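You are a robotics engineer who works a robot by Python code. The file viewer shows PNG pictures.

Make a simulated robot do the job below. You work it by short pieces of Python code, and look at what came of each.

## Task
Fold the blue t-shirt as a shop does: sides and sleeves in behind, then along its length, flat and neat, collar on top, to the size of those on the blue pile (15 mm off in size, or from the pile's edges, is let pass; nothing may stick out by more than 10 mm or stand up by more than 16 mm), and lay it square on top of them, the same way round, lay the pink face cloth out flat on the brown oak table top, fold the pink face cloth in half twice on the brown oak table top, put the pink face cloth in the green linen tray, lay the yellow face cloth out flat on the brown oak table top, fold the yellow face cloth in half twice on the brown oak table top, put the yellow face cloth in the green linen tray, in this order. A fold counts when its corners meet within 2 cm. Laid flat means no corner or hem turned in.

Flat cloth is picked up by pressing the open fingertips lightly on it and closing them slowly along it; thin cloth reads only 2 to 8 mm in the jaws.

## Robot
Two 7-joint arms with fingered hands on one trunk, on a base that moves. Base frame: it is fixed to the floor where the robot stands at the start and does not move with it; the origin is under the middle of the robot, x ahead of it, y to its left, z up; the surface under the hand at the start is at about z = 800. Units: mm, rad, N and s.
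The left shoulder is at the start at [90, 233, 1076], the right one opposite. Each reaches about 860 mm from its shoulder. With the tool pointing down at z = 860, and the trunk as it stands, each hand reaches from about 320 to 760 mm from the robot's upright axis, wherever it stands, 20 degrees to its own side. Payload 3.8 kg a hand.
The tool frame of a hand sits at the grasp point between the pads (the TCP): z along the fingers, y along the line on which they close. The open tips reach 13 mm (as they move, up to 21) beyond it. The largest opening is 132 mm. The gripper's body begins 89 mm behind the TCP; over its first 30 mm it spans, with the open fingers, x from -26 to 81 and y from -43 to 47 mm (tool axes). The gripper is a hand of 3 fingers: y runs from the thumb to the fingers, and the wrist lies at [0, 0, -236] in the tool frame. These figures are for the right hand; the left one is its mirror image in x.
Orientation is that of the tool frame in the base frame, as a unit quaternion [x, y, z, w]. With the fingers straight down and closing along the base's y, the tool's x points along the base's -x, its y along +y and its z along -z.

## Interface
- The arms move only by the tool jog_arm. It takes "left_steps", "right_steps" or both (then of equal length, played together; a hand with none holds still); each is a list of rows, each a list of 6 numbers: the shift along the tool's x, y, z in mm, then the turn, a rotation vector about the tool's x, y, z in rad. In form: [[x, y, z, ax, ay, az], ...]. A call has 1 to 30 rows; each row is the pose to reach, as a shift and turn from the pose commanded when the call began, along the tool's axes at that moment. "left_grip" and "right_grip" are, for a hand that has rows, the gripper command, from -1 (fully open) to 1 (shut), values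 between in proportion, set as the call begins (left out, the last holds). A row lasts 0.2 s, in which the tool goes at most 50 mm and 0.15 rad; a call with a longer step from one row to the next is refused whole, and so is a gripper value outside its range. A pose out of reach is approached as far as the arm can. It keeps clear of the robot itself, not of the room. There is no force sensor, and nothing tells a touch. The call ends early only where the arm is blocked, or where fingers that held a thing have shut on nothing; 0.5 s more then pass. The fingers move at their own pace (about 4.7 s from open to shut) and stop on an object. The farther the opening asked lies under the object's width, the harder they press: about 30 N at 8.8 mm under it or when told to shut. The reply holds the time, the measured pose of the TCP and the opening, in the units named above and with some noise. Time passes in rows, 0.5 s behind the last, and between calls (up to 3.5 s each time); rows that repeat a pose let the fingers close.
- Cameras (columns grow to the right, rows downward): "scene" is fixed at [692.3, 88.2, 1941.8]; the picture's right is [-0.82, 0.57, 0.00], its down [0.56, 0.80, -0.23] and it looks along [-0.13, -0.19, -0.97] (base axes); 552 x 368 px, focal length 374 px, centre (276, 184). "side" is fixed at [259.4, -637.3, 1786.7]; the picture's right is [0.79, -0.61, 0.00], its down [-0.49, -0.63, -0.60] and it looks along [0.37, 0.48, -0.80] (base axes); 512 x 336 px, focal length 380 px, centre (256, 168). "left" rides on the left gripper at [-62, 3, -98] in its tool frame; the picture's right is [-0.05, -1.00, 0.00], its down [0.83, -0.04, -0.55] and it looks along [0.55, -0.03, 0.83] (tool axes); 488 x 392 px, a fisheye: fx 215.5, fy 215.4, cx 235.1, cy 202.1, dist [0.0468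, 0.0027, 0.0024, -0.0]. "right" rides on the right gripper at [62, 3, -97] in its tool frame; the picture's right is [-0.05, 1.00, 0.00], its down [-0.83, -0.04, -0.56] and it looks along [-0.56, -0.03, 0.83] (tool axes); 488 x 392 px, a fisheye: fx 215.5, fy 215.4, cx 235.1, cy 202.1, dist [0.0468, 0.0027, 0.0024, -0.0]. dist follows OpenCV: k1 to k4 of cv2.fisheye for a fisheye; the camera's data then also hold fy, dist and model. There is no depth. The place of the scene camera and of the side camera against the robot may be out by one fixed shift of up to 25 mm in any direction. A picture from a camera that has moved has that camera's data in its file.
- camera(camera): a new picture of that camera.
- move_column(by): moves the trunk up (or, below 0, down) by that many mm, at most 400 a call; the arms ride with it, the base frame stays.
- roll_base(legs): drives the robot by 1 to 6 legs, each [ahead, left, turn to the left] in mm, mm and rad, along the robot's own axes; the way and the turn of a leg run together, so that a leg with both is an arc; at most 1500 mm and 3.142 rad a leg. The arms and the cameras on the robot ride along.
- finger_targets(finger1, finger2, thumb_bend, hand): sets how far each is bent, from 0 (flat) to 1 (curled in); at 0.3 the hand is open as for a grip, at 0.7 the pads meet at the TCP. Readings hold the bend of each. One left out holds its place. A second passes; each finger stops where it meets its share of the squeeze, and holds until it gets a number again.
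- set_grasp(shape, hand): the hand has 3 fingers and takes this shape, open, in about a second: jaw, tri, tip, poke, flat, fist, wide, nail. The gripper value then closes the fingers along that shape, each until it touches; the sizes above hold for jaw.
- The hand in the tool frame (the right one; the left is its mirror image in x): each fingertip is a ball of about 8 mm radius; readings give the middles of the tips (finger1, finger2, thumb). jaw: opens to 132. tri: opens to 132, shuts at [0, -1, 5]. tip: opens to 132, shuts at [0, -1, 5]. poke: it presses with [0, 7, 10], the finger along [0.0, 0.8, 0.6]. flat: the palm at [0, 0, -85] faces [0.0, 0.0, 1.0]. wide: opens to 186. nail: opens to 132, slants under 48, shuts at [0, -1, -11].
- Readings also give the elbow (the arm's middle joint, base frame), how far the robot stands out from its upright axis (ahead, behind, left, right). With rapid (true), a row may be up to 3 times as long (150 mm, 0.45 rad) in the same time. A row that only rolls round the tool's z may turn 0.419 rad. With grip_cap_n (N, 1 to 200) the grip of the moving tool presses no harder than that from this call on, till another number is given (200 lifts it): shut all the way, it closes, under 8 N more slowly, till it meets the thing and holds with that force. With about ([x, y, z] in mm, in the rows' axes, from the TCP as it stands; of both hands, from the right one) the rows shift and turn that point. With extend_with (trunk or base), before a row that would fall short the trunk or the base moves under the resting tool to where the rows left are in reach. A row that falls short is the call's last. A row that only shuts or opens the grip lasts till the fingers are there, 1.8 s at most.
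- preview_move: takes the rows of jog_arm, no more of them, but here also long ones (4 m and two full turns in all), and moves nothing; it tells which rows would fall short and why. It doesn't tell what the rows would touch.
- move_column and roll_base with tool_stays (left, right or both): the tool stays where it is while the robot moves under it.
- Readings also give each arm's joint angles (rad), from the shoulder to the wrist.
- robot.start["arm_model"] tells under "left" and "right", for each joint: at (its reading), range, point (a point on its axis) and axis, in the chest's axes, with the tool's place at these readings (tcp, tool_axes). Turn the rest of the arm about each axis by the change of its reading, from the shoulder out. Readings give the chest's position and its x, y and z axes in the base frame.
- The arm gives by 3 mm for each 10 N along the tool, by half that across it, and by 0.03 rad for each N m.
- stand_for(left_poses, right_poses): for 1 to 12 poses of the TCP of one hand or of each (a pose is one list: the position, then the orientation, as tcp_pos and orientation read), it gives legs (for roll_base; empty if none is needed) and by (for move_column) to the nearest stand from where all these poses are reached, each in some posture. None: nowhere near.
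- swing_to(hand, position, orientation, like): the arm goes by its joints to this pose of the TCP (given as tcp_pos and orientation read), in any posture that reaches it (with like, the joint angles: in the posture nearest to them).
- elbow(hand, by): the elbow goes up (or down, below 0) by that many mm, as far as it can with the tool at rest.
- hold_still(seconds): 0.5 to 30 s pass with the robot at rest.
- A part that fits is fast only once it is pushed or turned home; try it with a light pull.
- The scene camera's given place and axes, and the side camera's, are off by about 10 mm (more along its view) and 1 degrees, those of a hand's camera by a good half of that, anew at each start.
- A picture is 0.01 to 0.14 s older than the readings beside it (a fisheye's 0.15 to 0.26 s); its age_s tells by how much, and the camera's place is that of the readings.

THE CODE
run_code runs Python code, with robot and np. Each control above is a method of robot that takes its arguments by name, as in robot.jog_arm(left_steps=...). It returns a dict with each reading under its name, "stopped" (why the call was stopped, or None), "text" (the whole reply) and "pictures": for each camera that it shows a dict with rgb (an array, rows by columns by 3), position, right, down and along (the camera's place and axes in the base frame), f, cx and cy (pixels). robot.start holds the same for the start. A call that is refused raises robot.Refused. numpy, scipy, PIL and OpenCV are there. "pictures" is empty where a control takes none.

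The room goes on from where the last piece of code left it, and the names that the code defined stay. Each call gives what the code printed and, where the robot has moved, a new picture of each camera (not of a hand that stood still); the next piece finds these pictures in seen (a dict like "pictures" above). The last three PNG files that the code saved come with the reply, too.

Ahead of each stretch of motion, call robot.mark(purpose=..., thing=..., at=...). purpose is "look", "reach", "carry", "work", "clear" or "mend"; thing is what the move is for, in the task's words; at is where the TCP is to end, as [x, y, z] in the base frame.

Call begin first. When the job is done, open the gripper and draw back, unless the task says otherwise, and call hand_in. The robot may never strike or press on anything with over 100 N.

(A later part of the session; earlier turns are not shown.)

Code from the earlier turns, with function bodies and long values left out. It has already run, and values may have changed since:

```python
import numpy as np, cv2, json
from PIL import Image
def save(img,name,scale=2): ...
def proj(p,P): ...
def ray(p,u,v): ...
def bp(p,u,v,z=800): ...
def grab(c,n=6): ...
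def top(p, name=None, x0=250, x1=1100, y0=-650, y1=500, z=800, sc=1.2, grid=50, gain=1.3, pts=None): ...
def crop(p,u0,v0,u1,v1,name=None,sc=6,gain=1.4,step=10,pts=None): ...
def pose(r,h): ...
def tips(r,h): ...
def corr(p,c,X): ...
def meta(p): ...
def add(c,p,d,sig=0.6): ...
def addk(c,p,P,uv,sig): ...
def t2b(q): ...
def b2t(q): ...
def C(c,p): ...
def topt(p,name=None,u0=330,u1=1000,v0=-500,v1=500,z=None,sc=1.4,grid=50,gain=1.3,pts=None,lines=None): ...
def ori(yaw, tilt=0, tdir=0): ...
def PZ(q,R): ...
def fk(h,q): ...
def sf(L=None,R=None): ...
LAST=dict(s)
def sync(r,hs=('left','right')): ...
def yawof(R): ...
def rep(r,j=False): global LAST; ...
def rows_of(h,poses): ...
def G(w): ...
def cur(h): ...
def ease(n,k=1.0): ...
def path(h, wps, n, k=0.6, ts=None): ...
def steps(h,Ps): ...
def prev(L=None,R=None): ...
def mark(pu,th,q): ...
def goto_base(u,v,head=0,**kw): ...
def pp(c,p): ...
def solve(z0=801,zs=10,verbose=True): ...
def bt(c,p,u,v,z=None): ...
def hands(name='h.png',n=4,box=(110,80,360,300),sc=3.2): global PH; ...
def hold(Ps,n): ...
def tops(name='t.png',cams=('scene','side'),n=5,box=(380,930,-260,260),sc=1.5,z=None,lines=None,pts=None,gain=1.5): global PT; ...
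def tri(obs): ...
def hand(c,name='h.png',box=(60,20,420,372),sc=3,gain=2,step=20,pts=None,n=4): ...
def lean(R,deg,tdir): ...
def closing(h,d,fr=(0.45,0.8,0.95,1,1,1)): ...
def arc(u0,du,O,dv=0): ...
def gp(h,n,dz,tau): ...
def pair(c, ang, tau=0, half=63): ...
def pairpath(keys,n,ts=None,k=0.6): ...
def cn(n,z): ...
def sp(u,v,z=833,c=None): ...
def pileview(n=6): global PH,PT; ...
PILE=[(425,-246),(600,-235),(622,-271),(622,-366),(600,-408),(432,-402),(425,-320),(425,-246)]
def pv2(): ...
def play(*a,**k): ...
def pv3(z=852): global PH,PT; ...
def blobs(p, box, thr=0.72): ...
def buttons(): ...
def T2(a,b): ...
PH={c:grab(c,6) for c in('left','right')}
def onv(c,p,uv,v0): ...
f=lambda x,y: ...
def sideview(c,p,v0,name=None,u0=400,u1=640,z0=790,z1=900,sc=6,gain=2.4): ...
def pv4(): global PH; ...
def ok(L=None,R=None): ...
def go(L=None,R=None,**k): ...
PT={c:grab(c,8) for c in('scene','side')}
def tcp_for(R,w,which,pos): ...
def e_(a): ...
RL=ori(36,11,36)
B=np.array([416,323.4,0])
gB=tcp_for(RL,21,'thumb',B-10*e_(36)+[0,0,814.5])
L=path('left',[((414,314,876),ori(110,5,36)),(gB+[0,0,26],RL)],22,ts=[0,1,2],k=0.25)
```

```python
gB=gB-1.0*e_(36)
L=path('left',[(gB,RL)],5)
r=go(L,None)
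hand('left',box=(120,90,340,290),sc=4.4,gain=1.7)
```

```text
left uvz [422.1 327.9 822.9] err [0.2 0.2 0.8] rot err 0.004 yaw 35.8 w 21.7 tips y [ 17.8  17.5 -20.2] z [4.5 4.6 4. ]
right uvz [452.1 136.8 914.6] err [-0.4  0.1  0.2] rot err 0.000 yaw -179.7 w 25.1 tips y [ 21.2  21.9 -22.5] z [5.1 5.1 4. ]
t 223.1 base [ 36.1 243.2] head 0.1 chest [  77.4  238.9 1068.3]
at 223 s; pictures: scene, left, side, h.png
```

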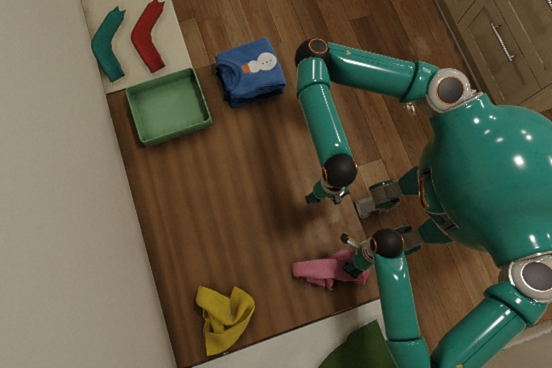

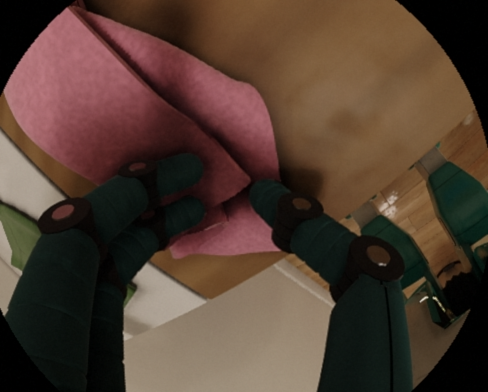

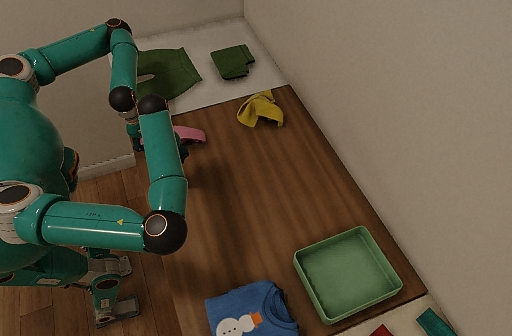

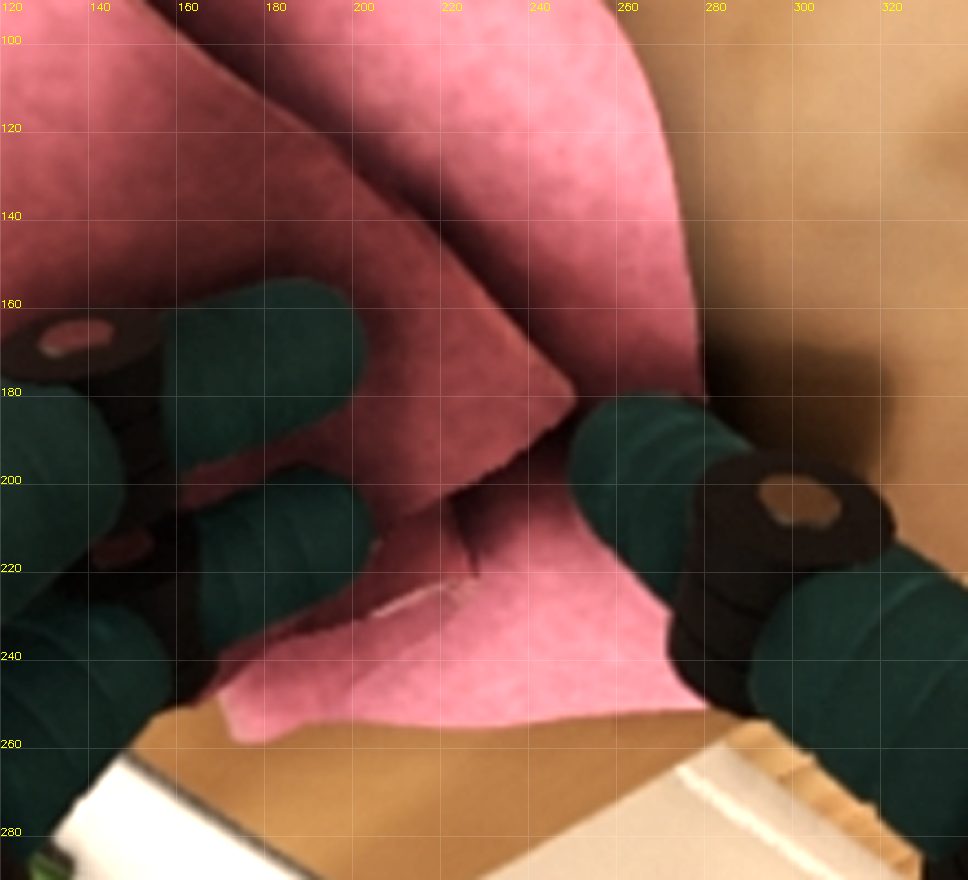

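```python
mark('work','pink face cloth top corner',gB+[0,0,30])
L=closing('left',-8*e_(36)+2*e_(-54)+[0,0,-1.5])
r=go(L,None,wl=0,grip_cap_n=10)
hand('left','a.png',box=(120,90,340,290),sc=4.4,gain=1.7)
p0=cur('left')[0]
L=path('left',[(p0+[0,4,34],None)],4)
r=go(L,None)
PH={c:grab(c,6) for c in('left','right')}
Image.fromarray(np.hstack([crop(PH['left'],60,20,360,320,None,sc=3,gain=1.8,step=0),crop(PH['right'],150,200,330,380,None,sc=5,gain=2.2,step=0)])).save('h.png')
```

```text
left uvz [416.7 321.5 822.3] err [0.  0.  1.7] rot err 0.005 yaw 35.8 w 0.0 tips y [ 2.4  3.  -0.7] z [4.8 3.7 3. ]
right uvz [452.2 136.8 914.5] err [-0.3  0.1  0.1] rot err 0.000 yaw -179.7 w 25.1 tips y [ 21.2  21.9 -22.5] z [5.1 5.1 4. ]
t 224.8 base [ 36.1 243.2] head 0.1 chest [  77.4  238.9 1068.3]
left uvz [416.3 325.7 854.7] err [-0.4  0.3  0.1] rot err 0.003 yaw 35.9 w 0.0 tips y [ 0.4  3.  -0.7] z [4.7 3.7 3. ]
right uvz [452.2 136.8 914.6] err [-0.3  0.1  0.2] rot err 0.000 yaw -179.7 w 25.1 tips y [ 21.2  21.9 -22.5] z [5.1 5.1 4. ]
t 226.1 base [ 36.1 243.2] head 0.1 chest [  77.5  239.  1068.3]
at 227 s; pictures: scene, left, side, a.png, h.png
```

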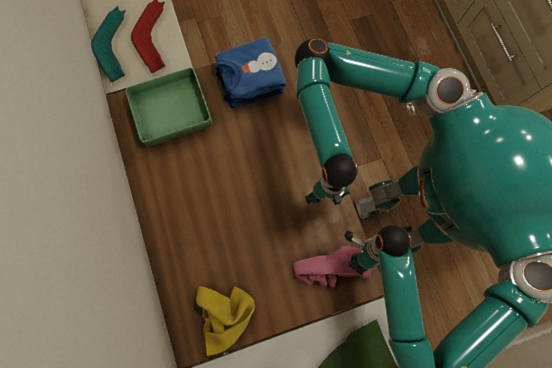

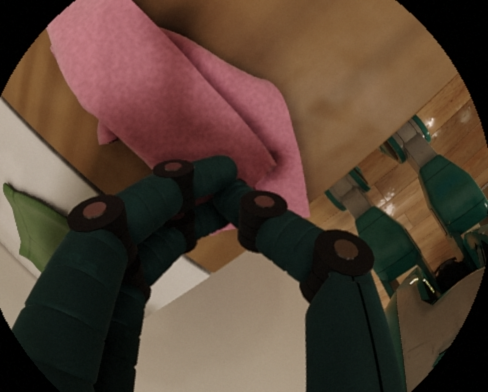

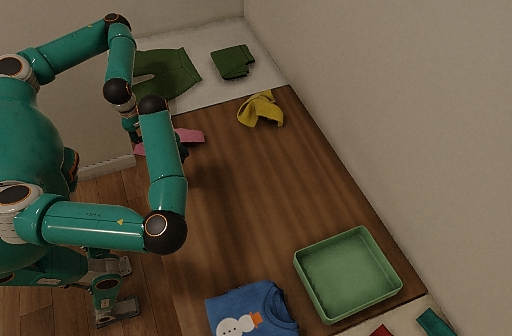

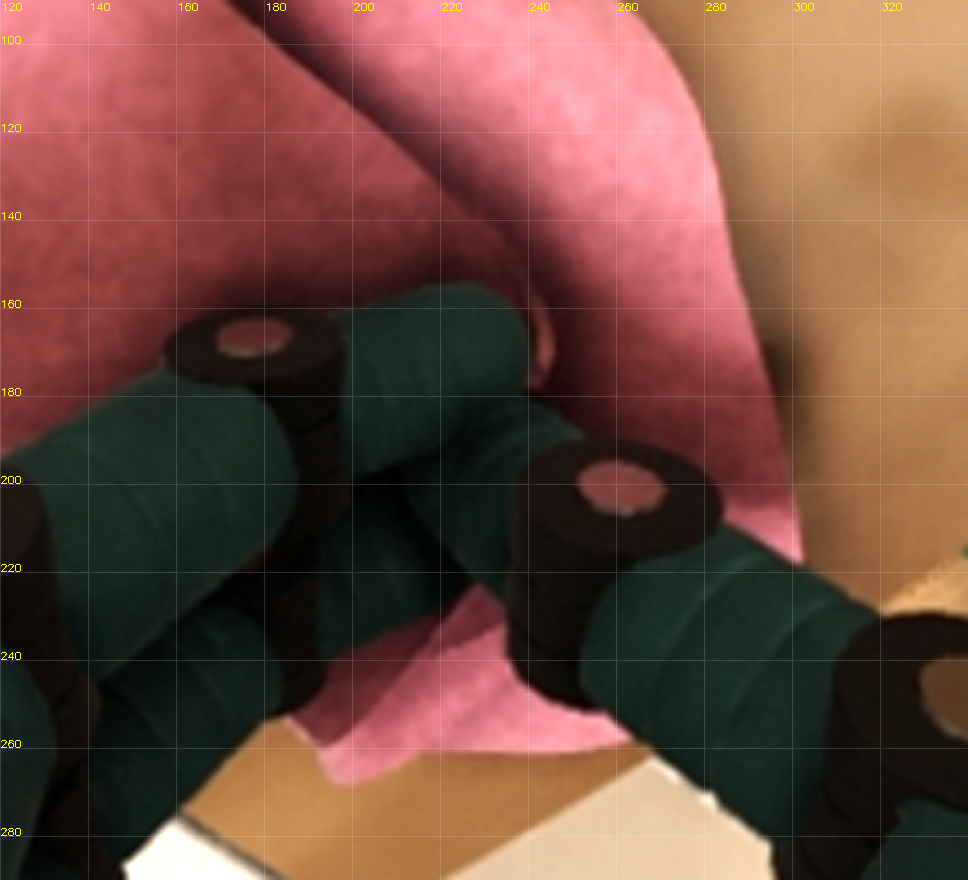

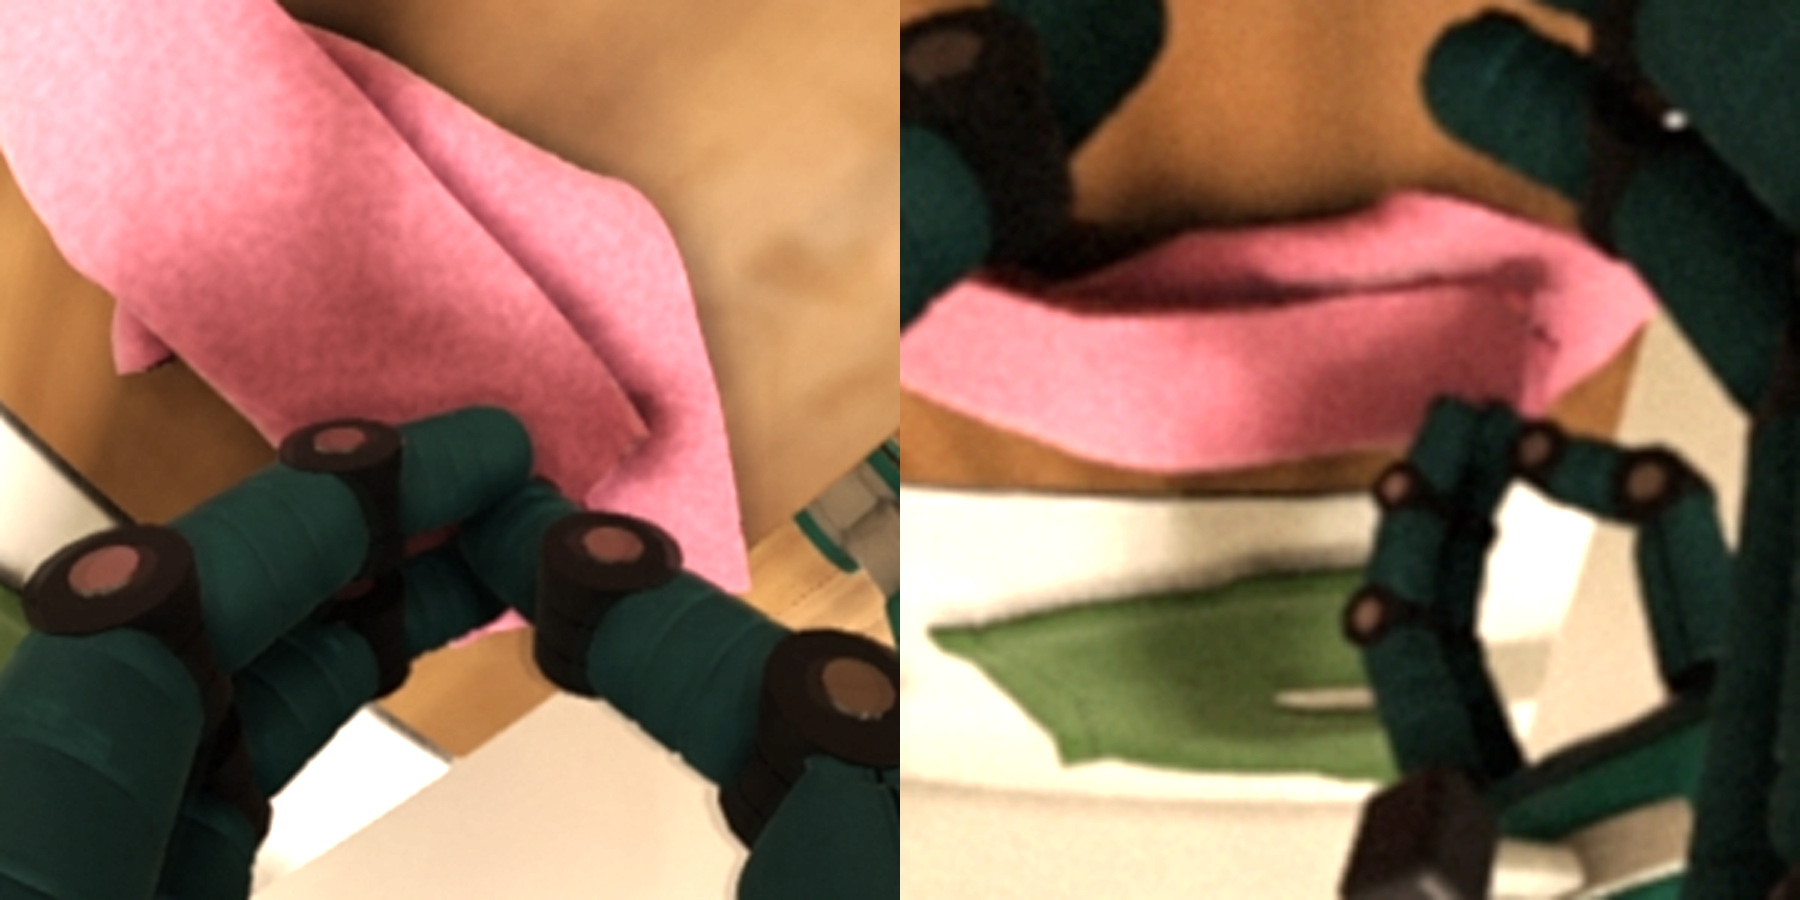

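```python
def curve3(c1,p1,pts1,c2,p2,pts2):
    # for each point of pts1, the place on the polyline pts2 whose ray meets its ray best
    P=np.array(pts2,float); S=np.vstack([np.linspace(a,b,30) for a,b in zip(P[:-1],P[1:])])
    A=C(c1,p1); Bc=C(c2,p2); out=[]
    for q in pts1:
        zs=np.arange(795,1300,0.25); X=np.array([bp(A,q[0],q[1],z) for z in (800.,900.)]); 
        Y=X[0]+(X[1]-X[0])*((zs-800)/100)[:,None]
        Y=Y[(Y-A['position'])@np.array(A['along'])>20]
        uv=proj(Bc,Y); d=np.linalg.norm(uv[:,None]-S[None],axis=2).min(1); i=np.nanargmin(d)
        out.append(np.r_[b2t(Y[i]),d[i]])
    return np.round(out,1)
Image.fromarray(np.hstack([crop(PH['left'],100,0,330,230,None,sc=3.8,gain=1.8,step=20),crop(PH['right'],160,215,310,310,None,sc=9.2,gain=2.3,step=10)[:874]])).save('h.png')
Image.fromarray(topt(C('left',PH['left']),None,330,560,250,420,z=812,sc=4,grid=10,gain=1.7)).save('t.png')
```

```text
at 227 s; pictures: t.png
```

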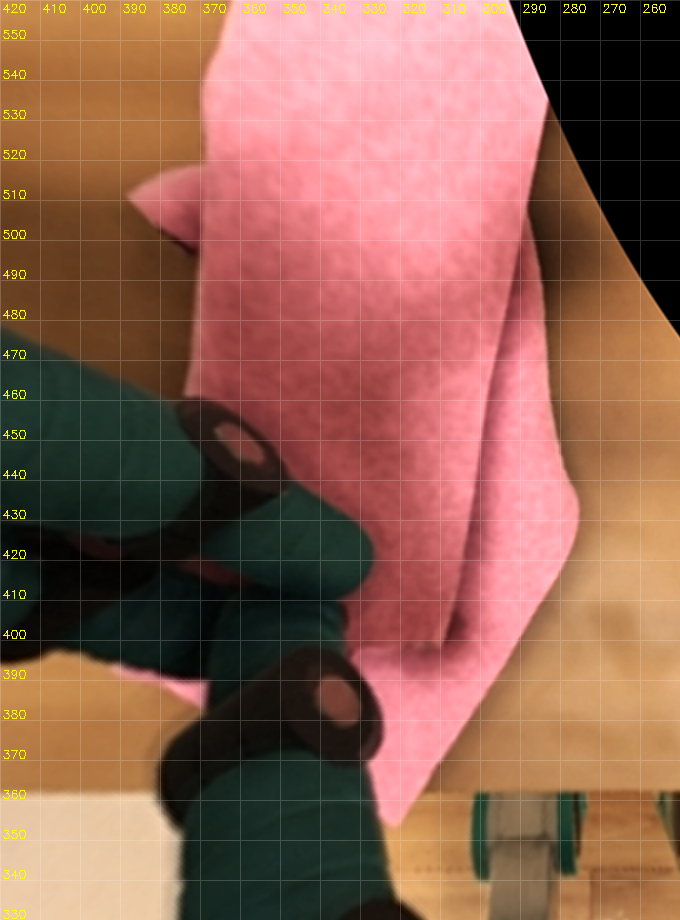

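```python
def hs(ims,name):
    H=max(i.shape[0] for i in ims)
    Image.fromarray(np.hstack([np.pad(i,((0,H-i.shape[0]),(0,0),(0,0))) for i in ims])).save(name)
hs([crop(PH['left'],150,20,320,230,None,sc=4,gain=1.7,step=10),crop(PH['right'],190,225,310,300,None,sc=9,gain=2.1,step=10)],'h.png')
```

```text
at 227 s; pictures: h.png
```

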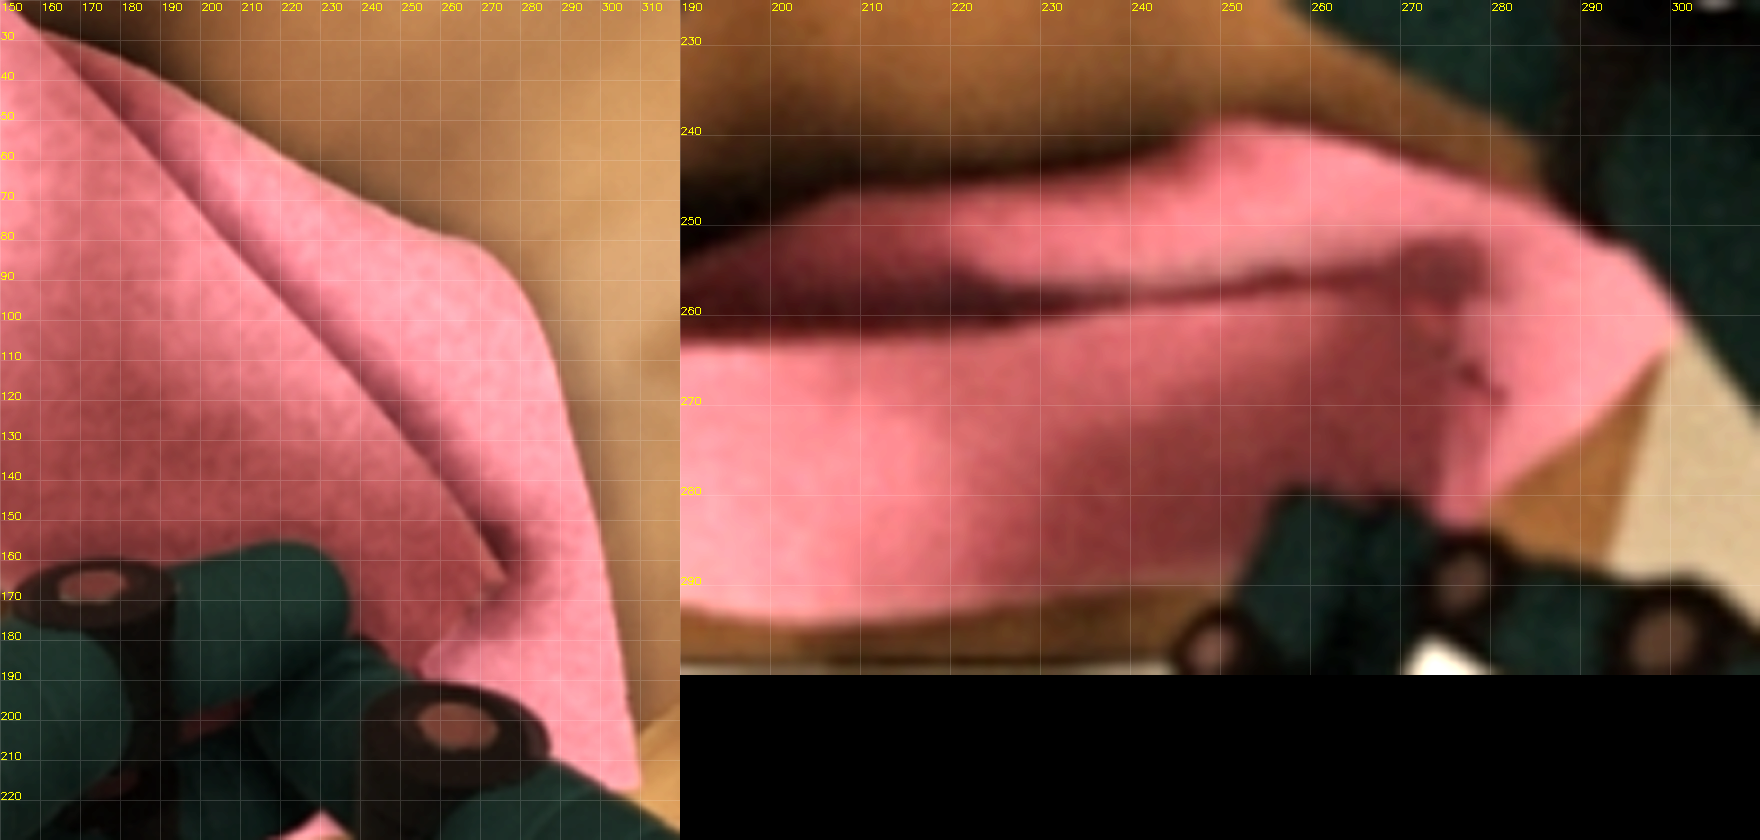

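```python
print(curve3('left',PH['left'],[(277,165),(265,146),(248,125),(228,102),(205,78),(180,50),(160,28)],'right',PH['right'],[(277,256.5),(260,257.5),(245,259),(230,261.5),(210,263),(190,263),(175,260)]))
print(curve3('left',PH['left'],[(310,217),(303,165),(295,130),(285,98),(272,82),(240,71),(200,46)],'right',PH['right'],[(302,262),(296,253),(285,247),(270,242.5),(254,238.5),(247,239),(243,242),(225,245),(207,247)]))
```

```text
[[398.6 308.9 814.8   0.2]
 [412.7 303.9 818.5   0.1]
 [428.1 300.3 821.5   0.2]
 [444.  296.6 825.5   0. ]
 [459.8 293.  831.    0.2]
 [476.9 288.2 835.8   0. ]
 [490.2 284.3 839.5   0.1]]
[[360.  316.7 823.    0.9]
 [384.4 299.5 806.8   0.2]
 [404.9 286.7 808.5   0. ]
 [422.4 276.8 810.2   0. ]
 [433.8 275.  809.    0.1]
 [451.6 281.9 809.    0.1]
 [478.7 284.1 811.    0.1]]
at 227 s; pictures: none, as the robot has not moved
```

```python
RL=ori(15,22,15); A_=np.array([352.5,323,0])
gA=tcp_for(RL,24,'fingers',A_+31*e_(15)+[0,0,811.5]); print(gA, gA+b2t(RL.apply([0,-21,4])))
mark('mend','pink face cloth bottom corner',gA)
r=goto_base(-35,235,tool_stays='left')
L=path('left',[((385,330,850),ori(24,18,24)),(gA+[0,0,24],RL)],8)
r=go(L,None,wl=24)
hand('left',box=(120,70,340,290),sc=4.4,gain=1.7)
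Image.fromarray(topt(C('left',PH['left']),None,320,460,250,420,z=806,sc=5,grid=10,gain=1.7)).save('t.png')
```

```text
[362.7 325.7 808.6] [345.4 321.1 797.1]
left uvz [415.3 325.8 854.8] err [0. 0. 0.] rot err 0.000 yaw 35.9 w 0.0 tips y [ 3.8  4.4 -5.5] z [4.7 4.9 2.1]
   q [1.91, 0.93, -1.24, 2.08, -1.69, 1.69, -0.96] elbow [ 347.8  597.  1083.9]
right uvz [380.5 128.2 914.8] err [0. 0. 0.] rot err 0.000 yaw -179.8 w 25.1 tips y [ 21.2  21.9 -22.5] z [5.1 5.1 4. ]
   q [1.9, 1.08, -1.04, 2.11, 1.75, -1.67, -1.66] elbow [ 327.3 -174.  1100. ]
t 229.8 base [-35.6 228.8] head 0.1 chest [   5.9  230.7 1067.5]
left uvz [362.5 325.7 832.8] err [-0.3 -0.1  0.2] rot err 0.004 yaw 14.8 w 22.6 tips y [ 19.7  20.5 -21.3] z [5.2 5.5 3.8]
right uvz [380.5 128.2 914.8] err [0. 0. 0.] rot err 0.000 yaw -179.8 w 25.1 tips y [ 21.2  21.9 -22.5] z [5.1 5.1 4. ]
t 231.7 base [-35.8 228.9] head 0.1 chest [   5.9  230.7 1067.4]
at 232 s; pictures: scene, right, left, side, h.png, t.png
```

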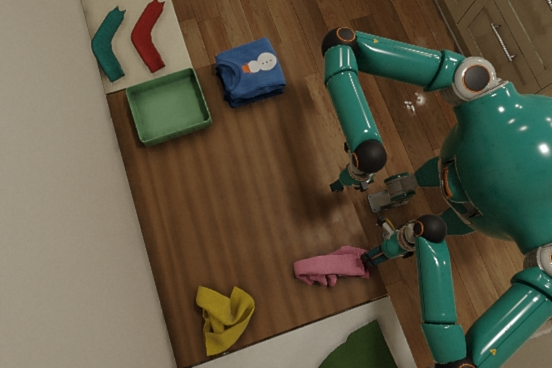

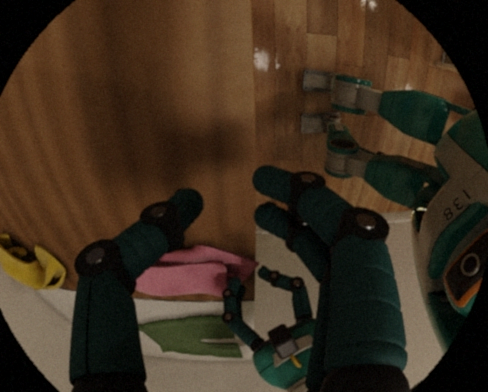

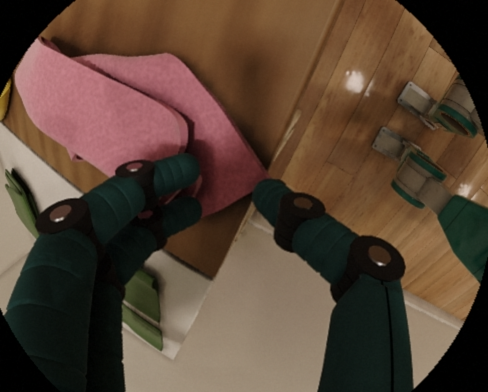

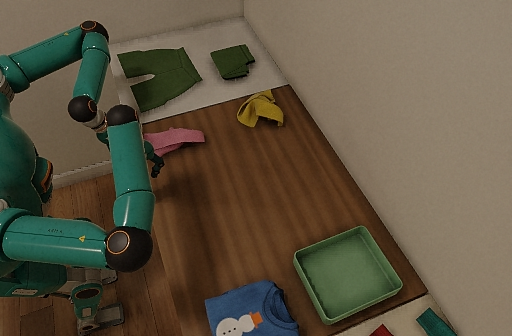

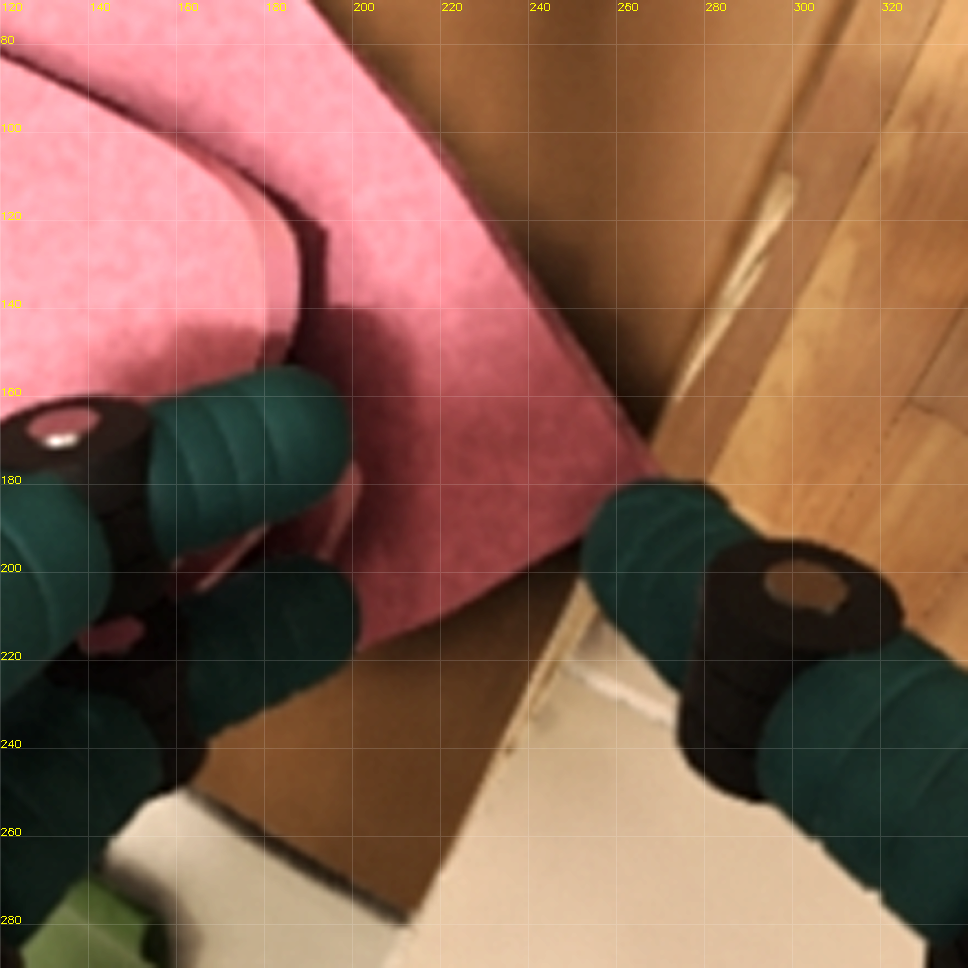

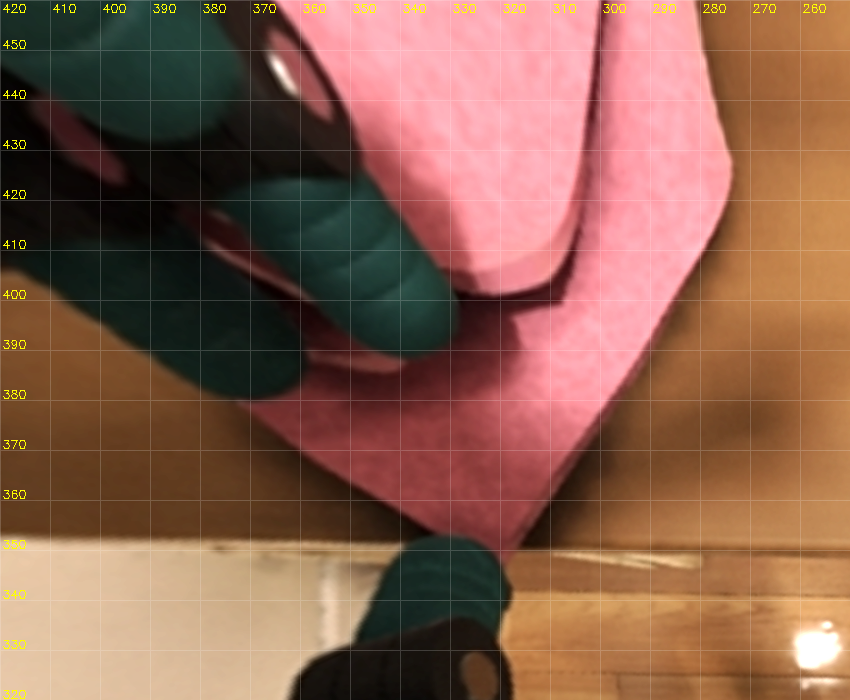

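```python
RL=ori(15,24,15); A_=np.array([346,323,0])
gA=tcp_for(RL,24,'fingers',A_+28.5*e_(15)+[0,0,810.5]); print(gA, gA+b2t(RL.apply([0,-21,4])))
L=path('left',[(gA+[-1,0,14],RL),(gA,RL)],6)
r=go(L,None)
hand('left',box=(120,70,340,290),sc=4.4,gain=1.9)
```

```text
[353.9 325.1 806.9] [337.  320.6 794.7]
left uvz [353.5 325.  807.9] err [-0.4 -0.1  1. ] rot err 0.003 yaw 15.1 w 23.0 tips y [ 19.7  20.5 -21.3] z [5.2 5.5 3.8]
right uvz [380.4 128.1 914.9] err [-0.2 -0.1  0.1] rot err 0.000 yaw -179.8 w 25.1 tips y [ 21.2  21.9 -22.5] z [5.1 5.1 4. ]
t 233.2 base [-35.8 228.9] head 0.1 chest [   5.7  230.7 1067.5]
at 233 s; pictures: scene, left, side, h.png
```

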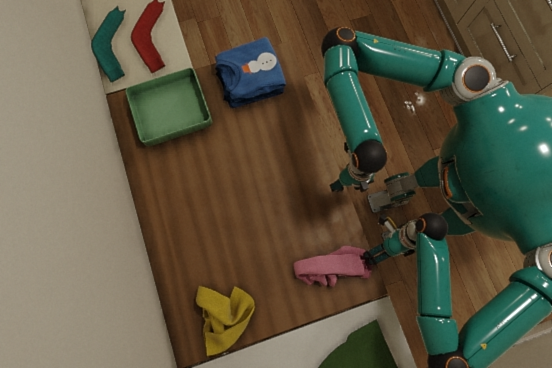

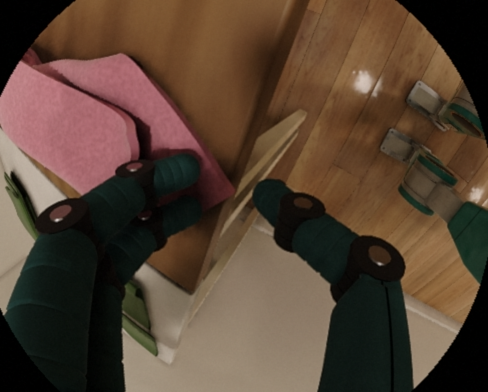

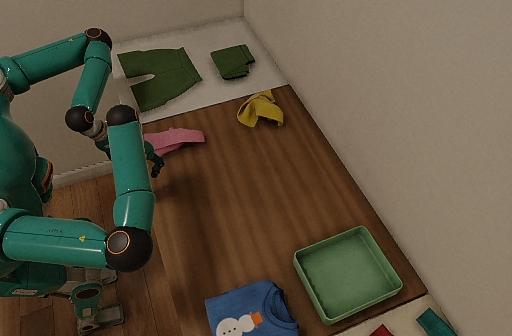

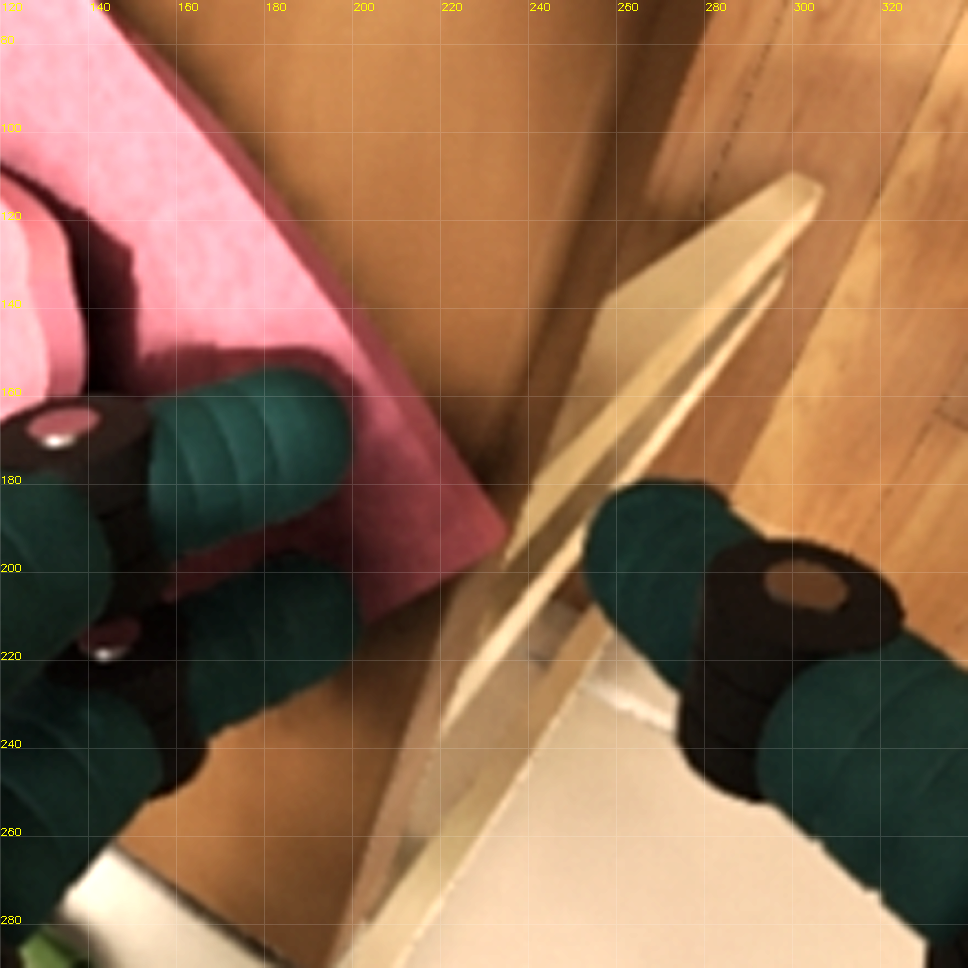

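```python
print(bt('left',PH['left'],235,191,803),bt('left',PH['left'],235,191,806), b2t(C('left',PH['left'])['position']))
t_,R_=pose(LAST,'left')
print([np.round(b2t(t_+R_.apply(f)),1) for f in LAST['left_fingertips']])
hs([topt(C('left',PH['left']),None,330,440,270,400,z=805,sc=6,grid=10,gain=1.9),topt(C('scene',grab('scene',10)),None,330,440,270,400,z=805,sc=6,grid=10,gain=1.7)],'t.png')
```

```text
[350.2 321.5 803. ] [349.5 319.3 806. ] [330.9 262.  884.8]
[array([376.1, 318.2, 811.2]), array([370.6, 342.2, 811.2]), array([336.2, 320.3, 795.8])]
at 233 s; pictures: t.png
```

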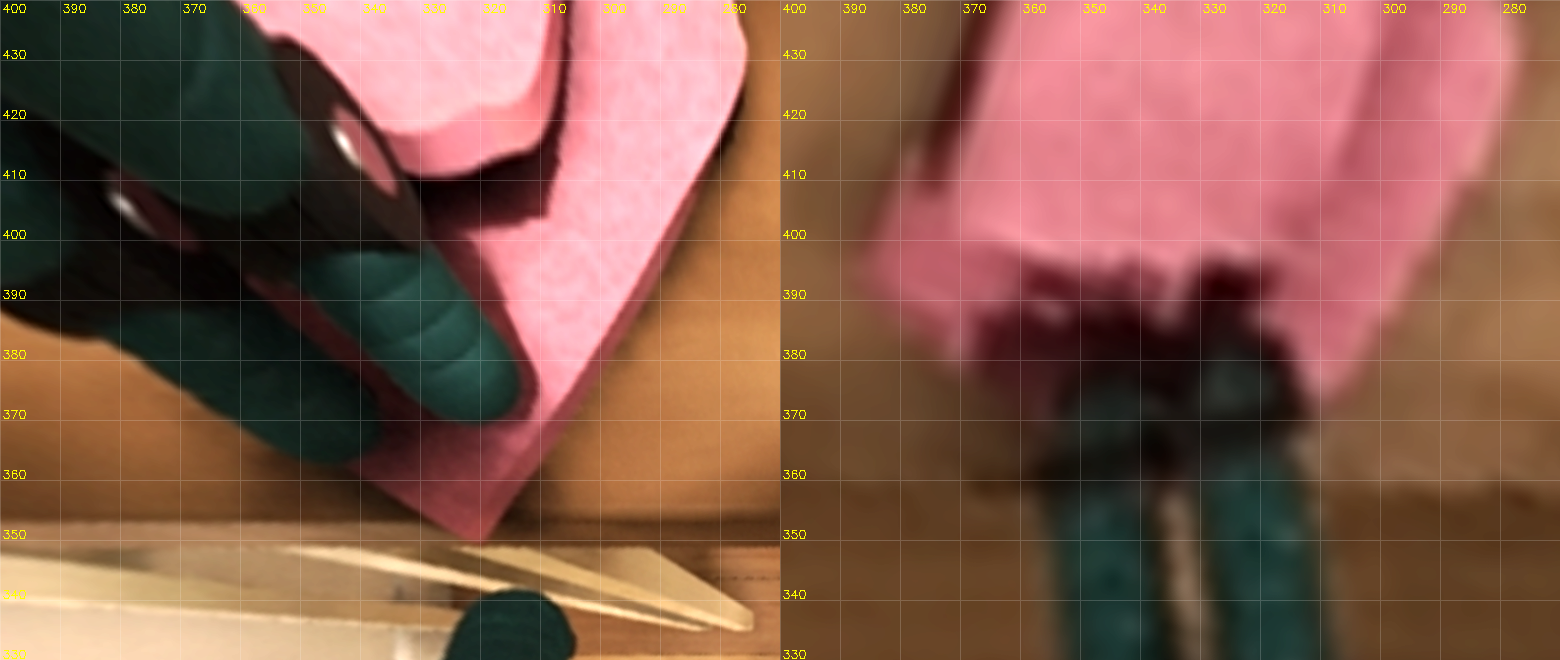

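```python
RL=ori(5,23,5); F=np.array([381.5,320.5,810.7])
gA=tcp_for(RL,28,'fingers',F); th=gA+b2t(RL.apply([0,-23,4])); print(gA,th)
p0=cur('left')[0]
L=path('left',[((p0+gA)/2+[0,0,7],None),(gA,RL)],5,ts=[0,1,2])
r=go(L,None,wl=28)
hand('left','a.png',box=(120,70,340,290),sc=4.4,gain=1.9)
mark('work','pink face cloth bottom corner',(348,318,814))
# closed: fingers at y=+8, kept at the same height; the thumb stays 1 mm clear of the table's edge
gC=tcp_for(RL,0,'fingers',[356.5,318.3,811.5]); print(gC, gC+b2t(RL.apply([0,-8,4])))
L=closing('left',gC-gA,fr=(0.3,0.55,0.8,0.95,1,1,1))
r=go(L,None,wl=0,grip_cap_n=12)
hand('left',box=(120,70,340,290),sc=4.4,gain=1.9)
```

```text
[359.4 318.6 806.7] [339.8 316.9 794. ]
left uvz [359.8 318.7 807.4] err [0.4 0.1 0.7] rot err 0.002 yaw 5.0 w 26.8 tips y [ 21.6  22.2 -23.3] z [4.1 5.3 4. ]
right uvz [380.4 128.1 914.9] err [-0.2 -0.1  0.1] rot err 0.000 yaw -179.8 w 25.1 tips y [ 21.2  21.9 -22.5] z [5.1 5.1 4. ]
t 234.5 base [-35.8 228.9] head 0.1 chest [   5.7  230.7 1067.5]
[347.2 317.5 813. ] [341.4 317.  806.2]
left uvz [347.5 317.1 814. ] err [ 0.3 -0.4  1. ] rot err 0.005 yaw 5.2 w 0.0 tips y [ 5.6  7.  -4.6] z [6.  6.2 5.3]
right uvz [380.5 128.1 914.7] err [-0.1 -0.  -0.1] rot err 0.000 yaw -179.8 w 25.1 tips y [ 21.2  21.9 -22.5] z [5.1 5.1 4. ]
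t 236.3 base [-35.8 228.9] head 0.1 chest [   5.9  230.7 1067.4]
at 237 s; pictures: scene, left, side, a.png, h.png
```

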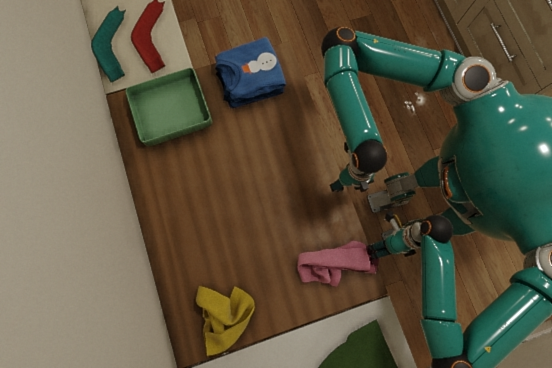

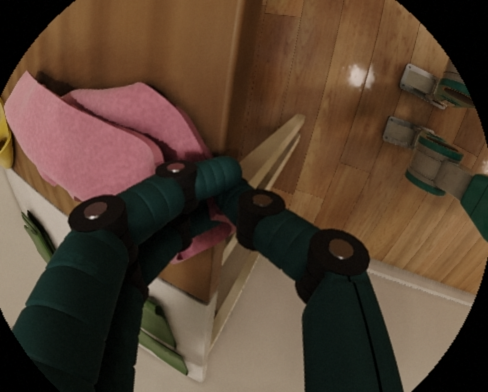

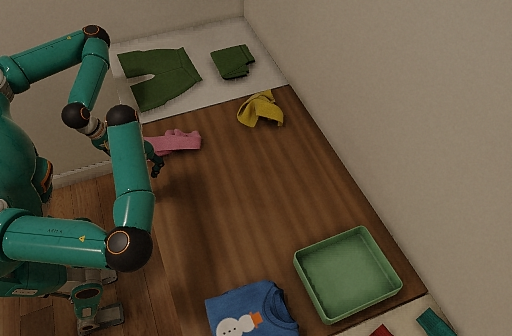

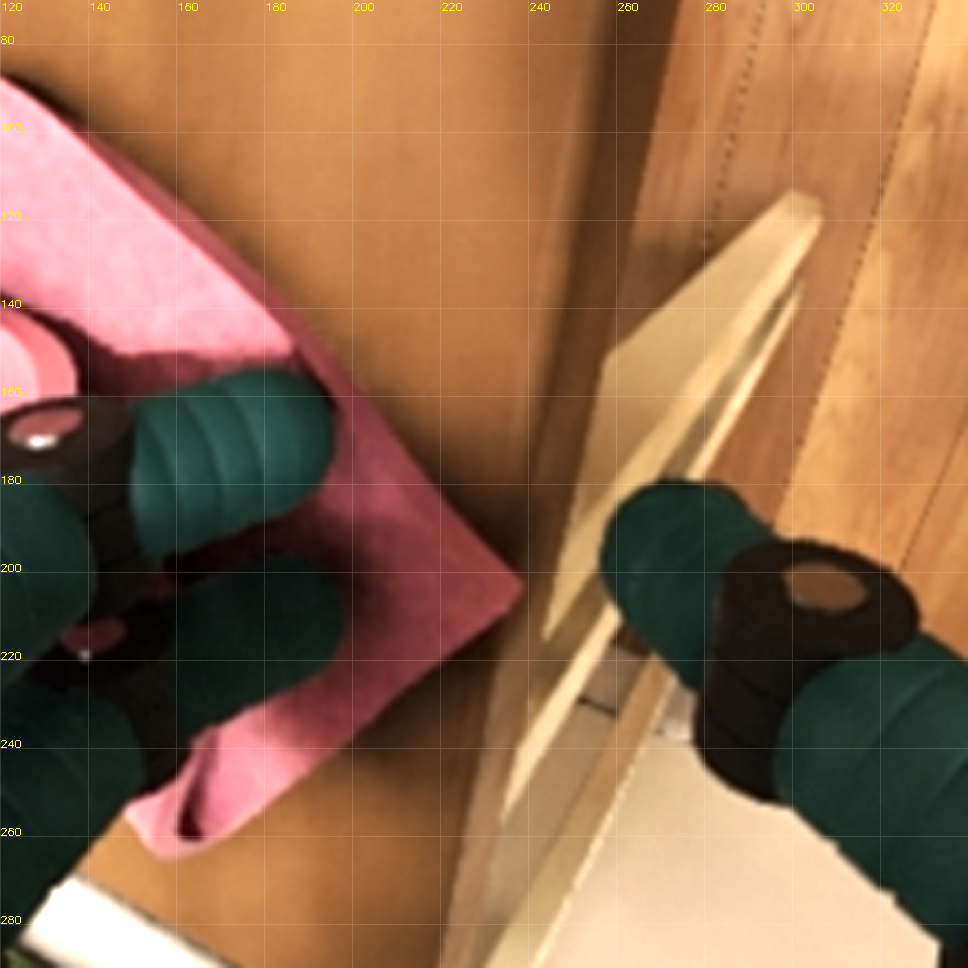

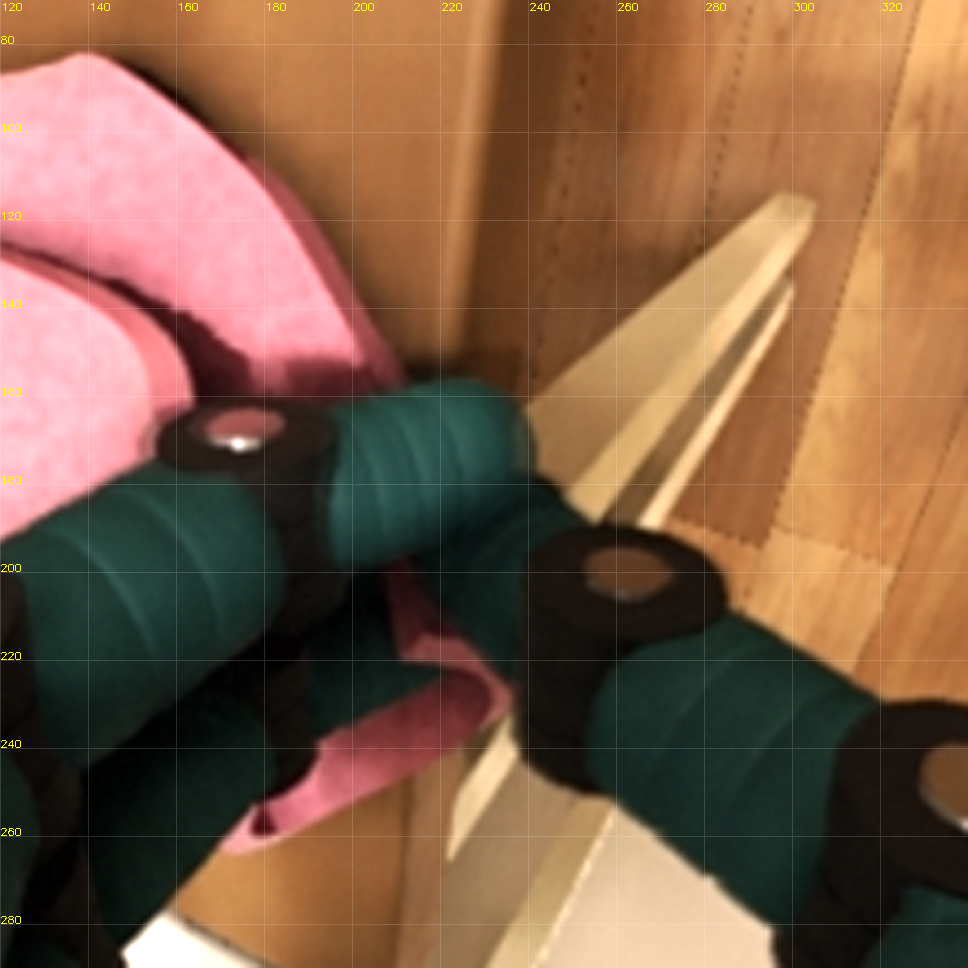

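```python
mark('work','pink face cloth',(490,280,1190))
L=path('left',[((356,318,840),None),((420,310,920),None),((465,298,985),None)],12)
r=go(L,None)
PH={c:grab(c,4) for c in('left','right')}
hs([crop(PH['left'],60,60,380,360,None,sc=2.8,gain=1.8,step=0),crop(PH['right'],60,150,330,392,None,sc=3.4,gain=2.2,step=0)],'h.png')
```

```text
left uvz [465.2 298.3 984.7] err [ 0.2  0.3 -0.3] rot err 0.003 yaw 5.2 w 0.0 tips y [ 0.5  7.  -1.7] z [3.2 6.2 4.2]
right uvz [380.5 128.3 914.8] err [-0.   0.1  0. ] rot err 0.000 yaw -179.8 w 25.1 tips y [ 21.2  21.9 -22.5] z [5.1 5.1 4. ]
t 239.6 base [-35.8 228.9] head 0.1 chest [   5.8  230.7 1067.9]
at 240 s; pictures: scene, left, side, h.png
```

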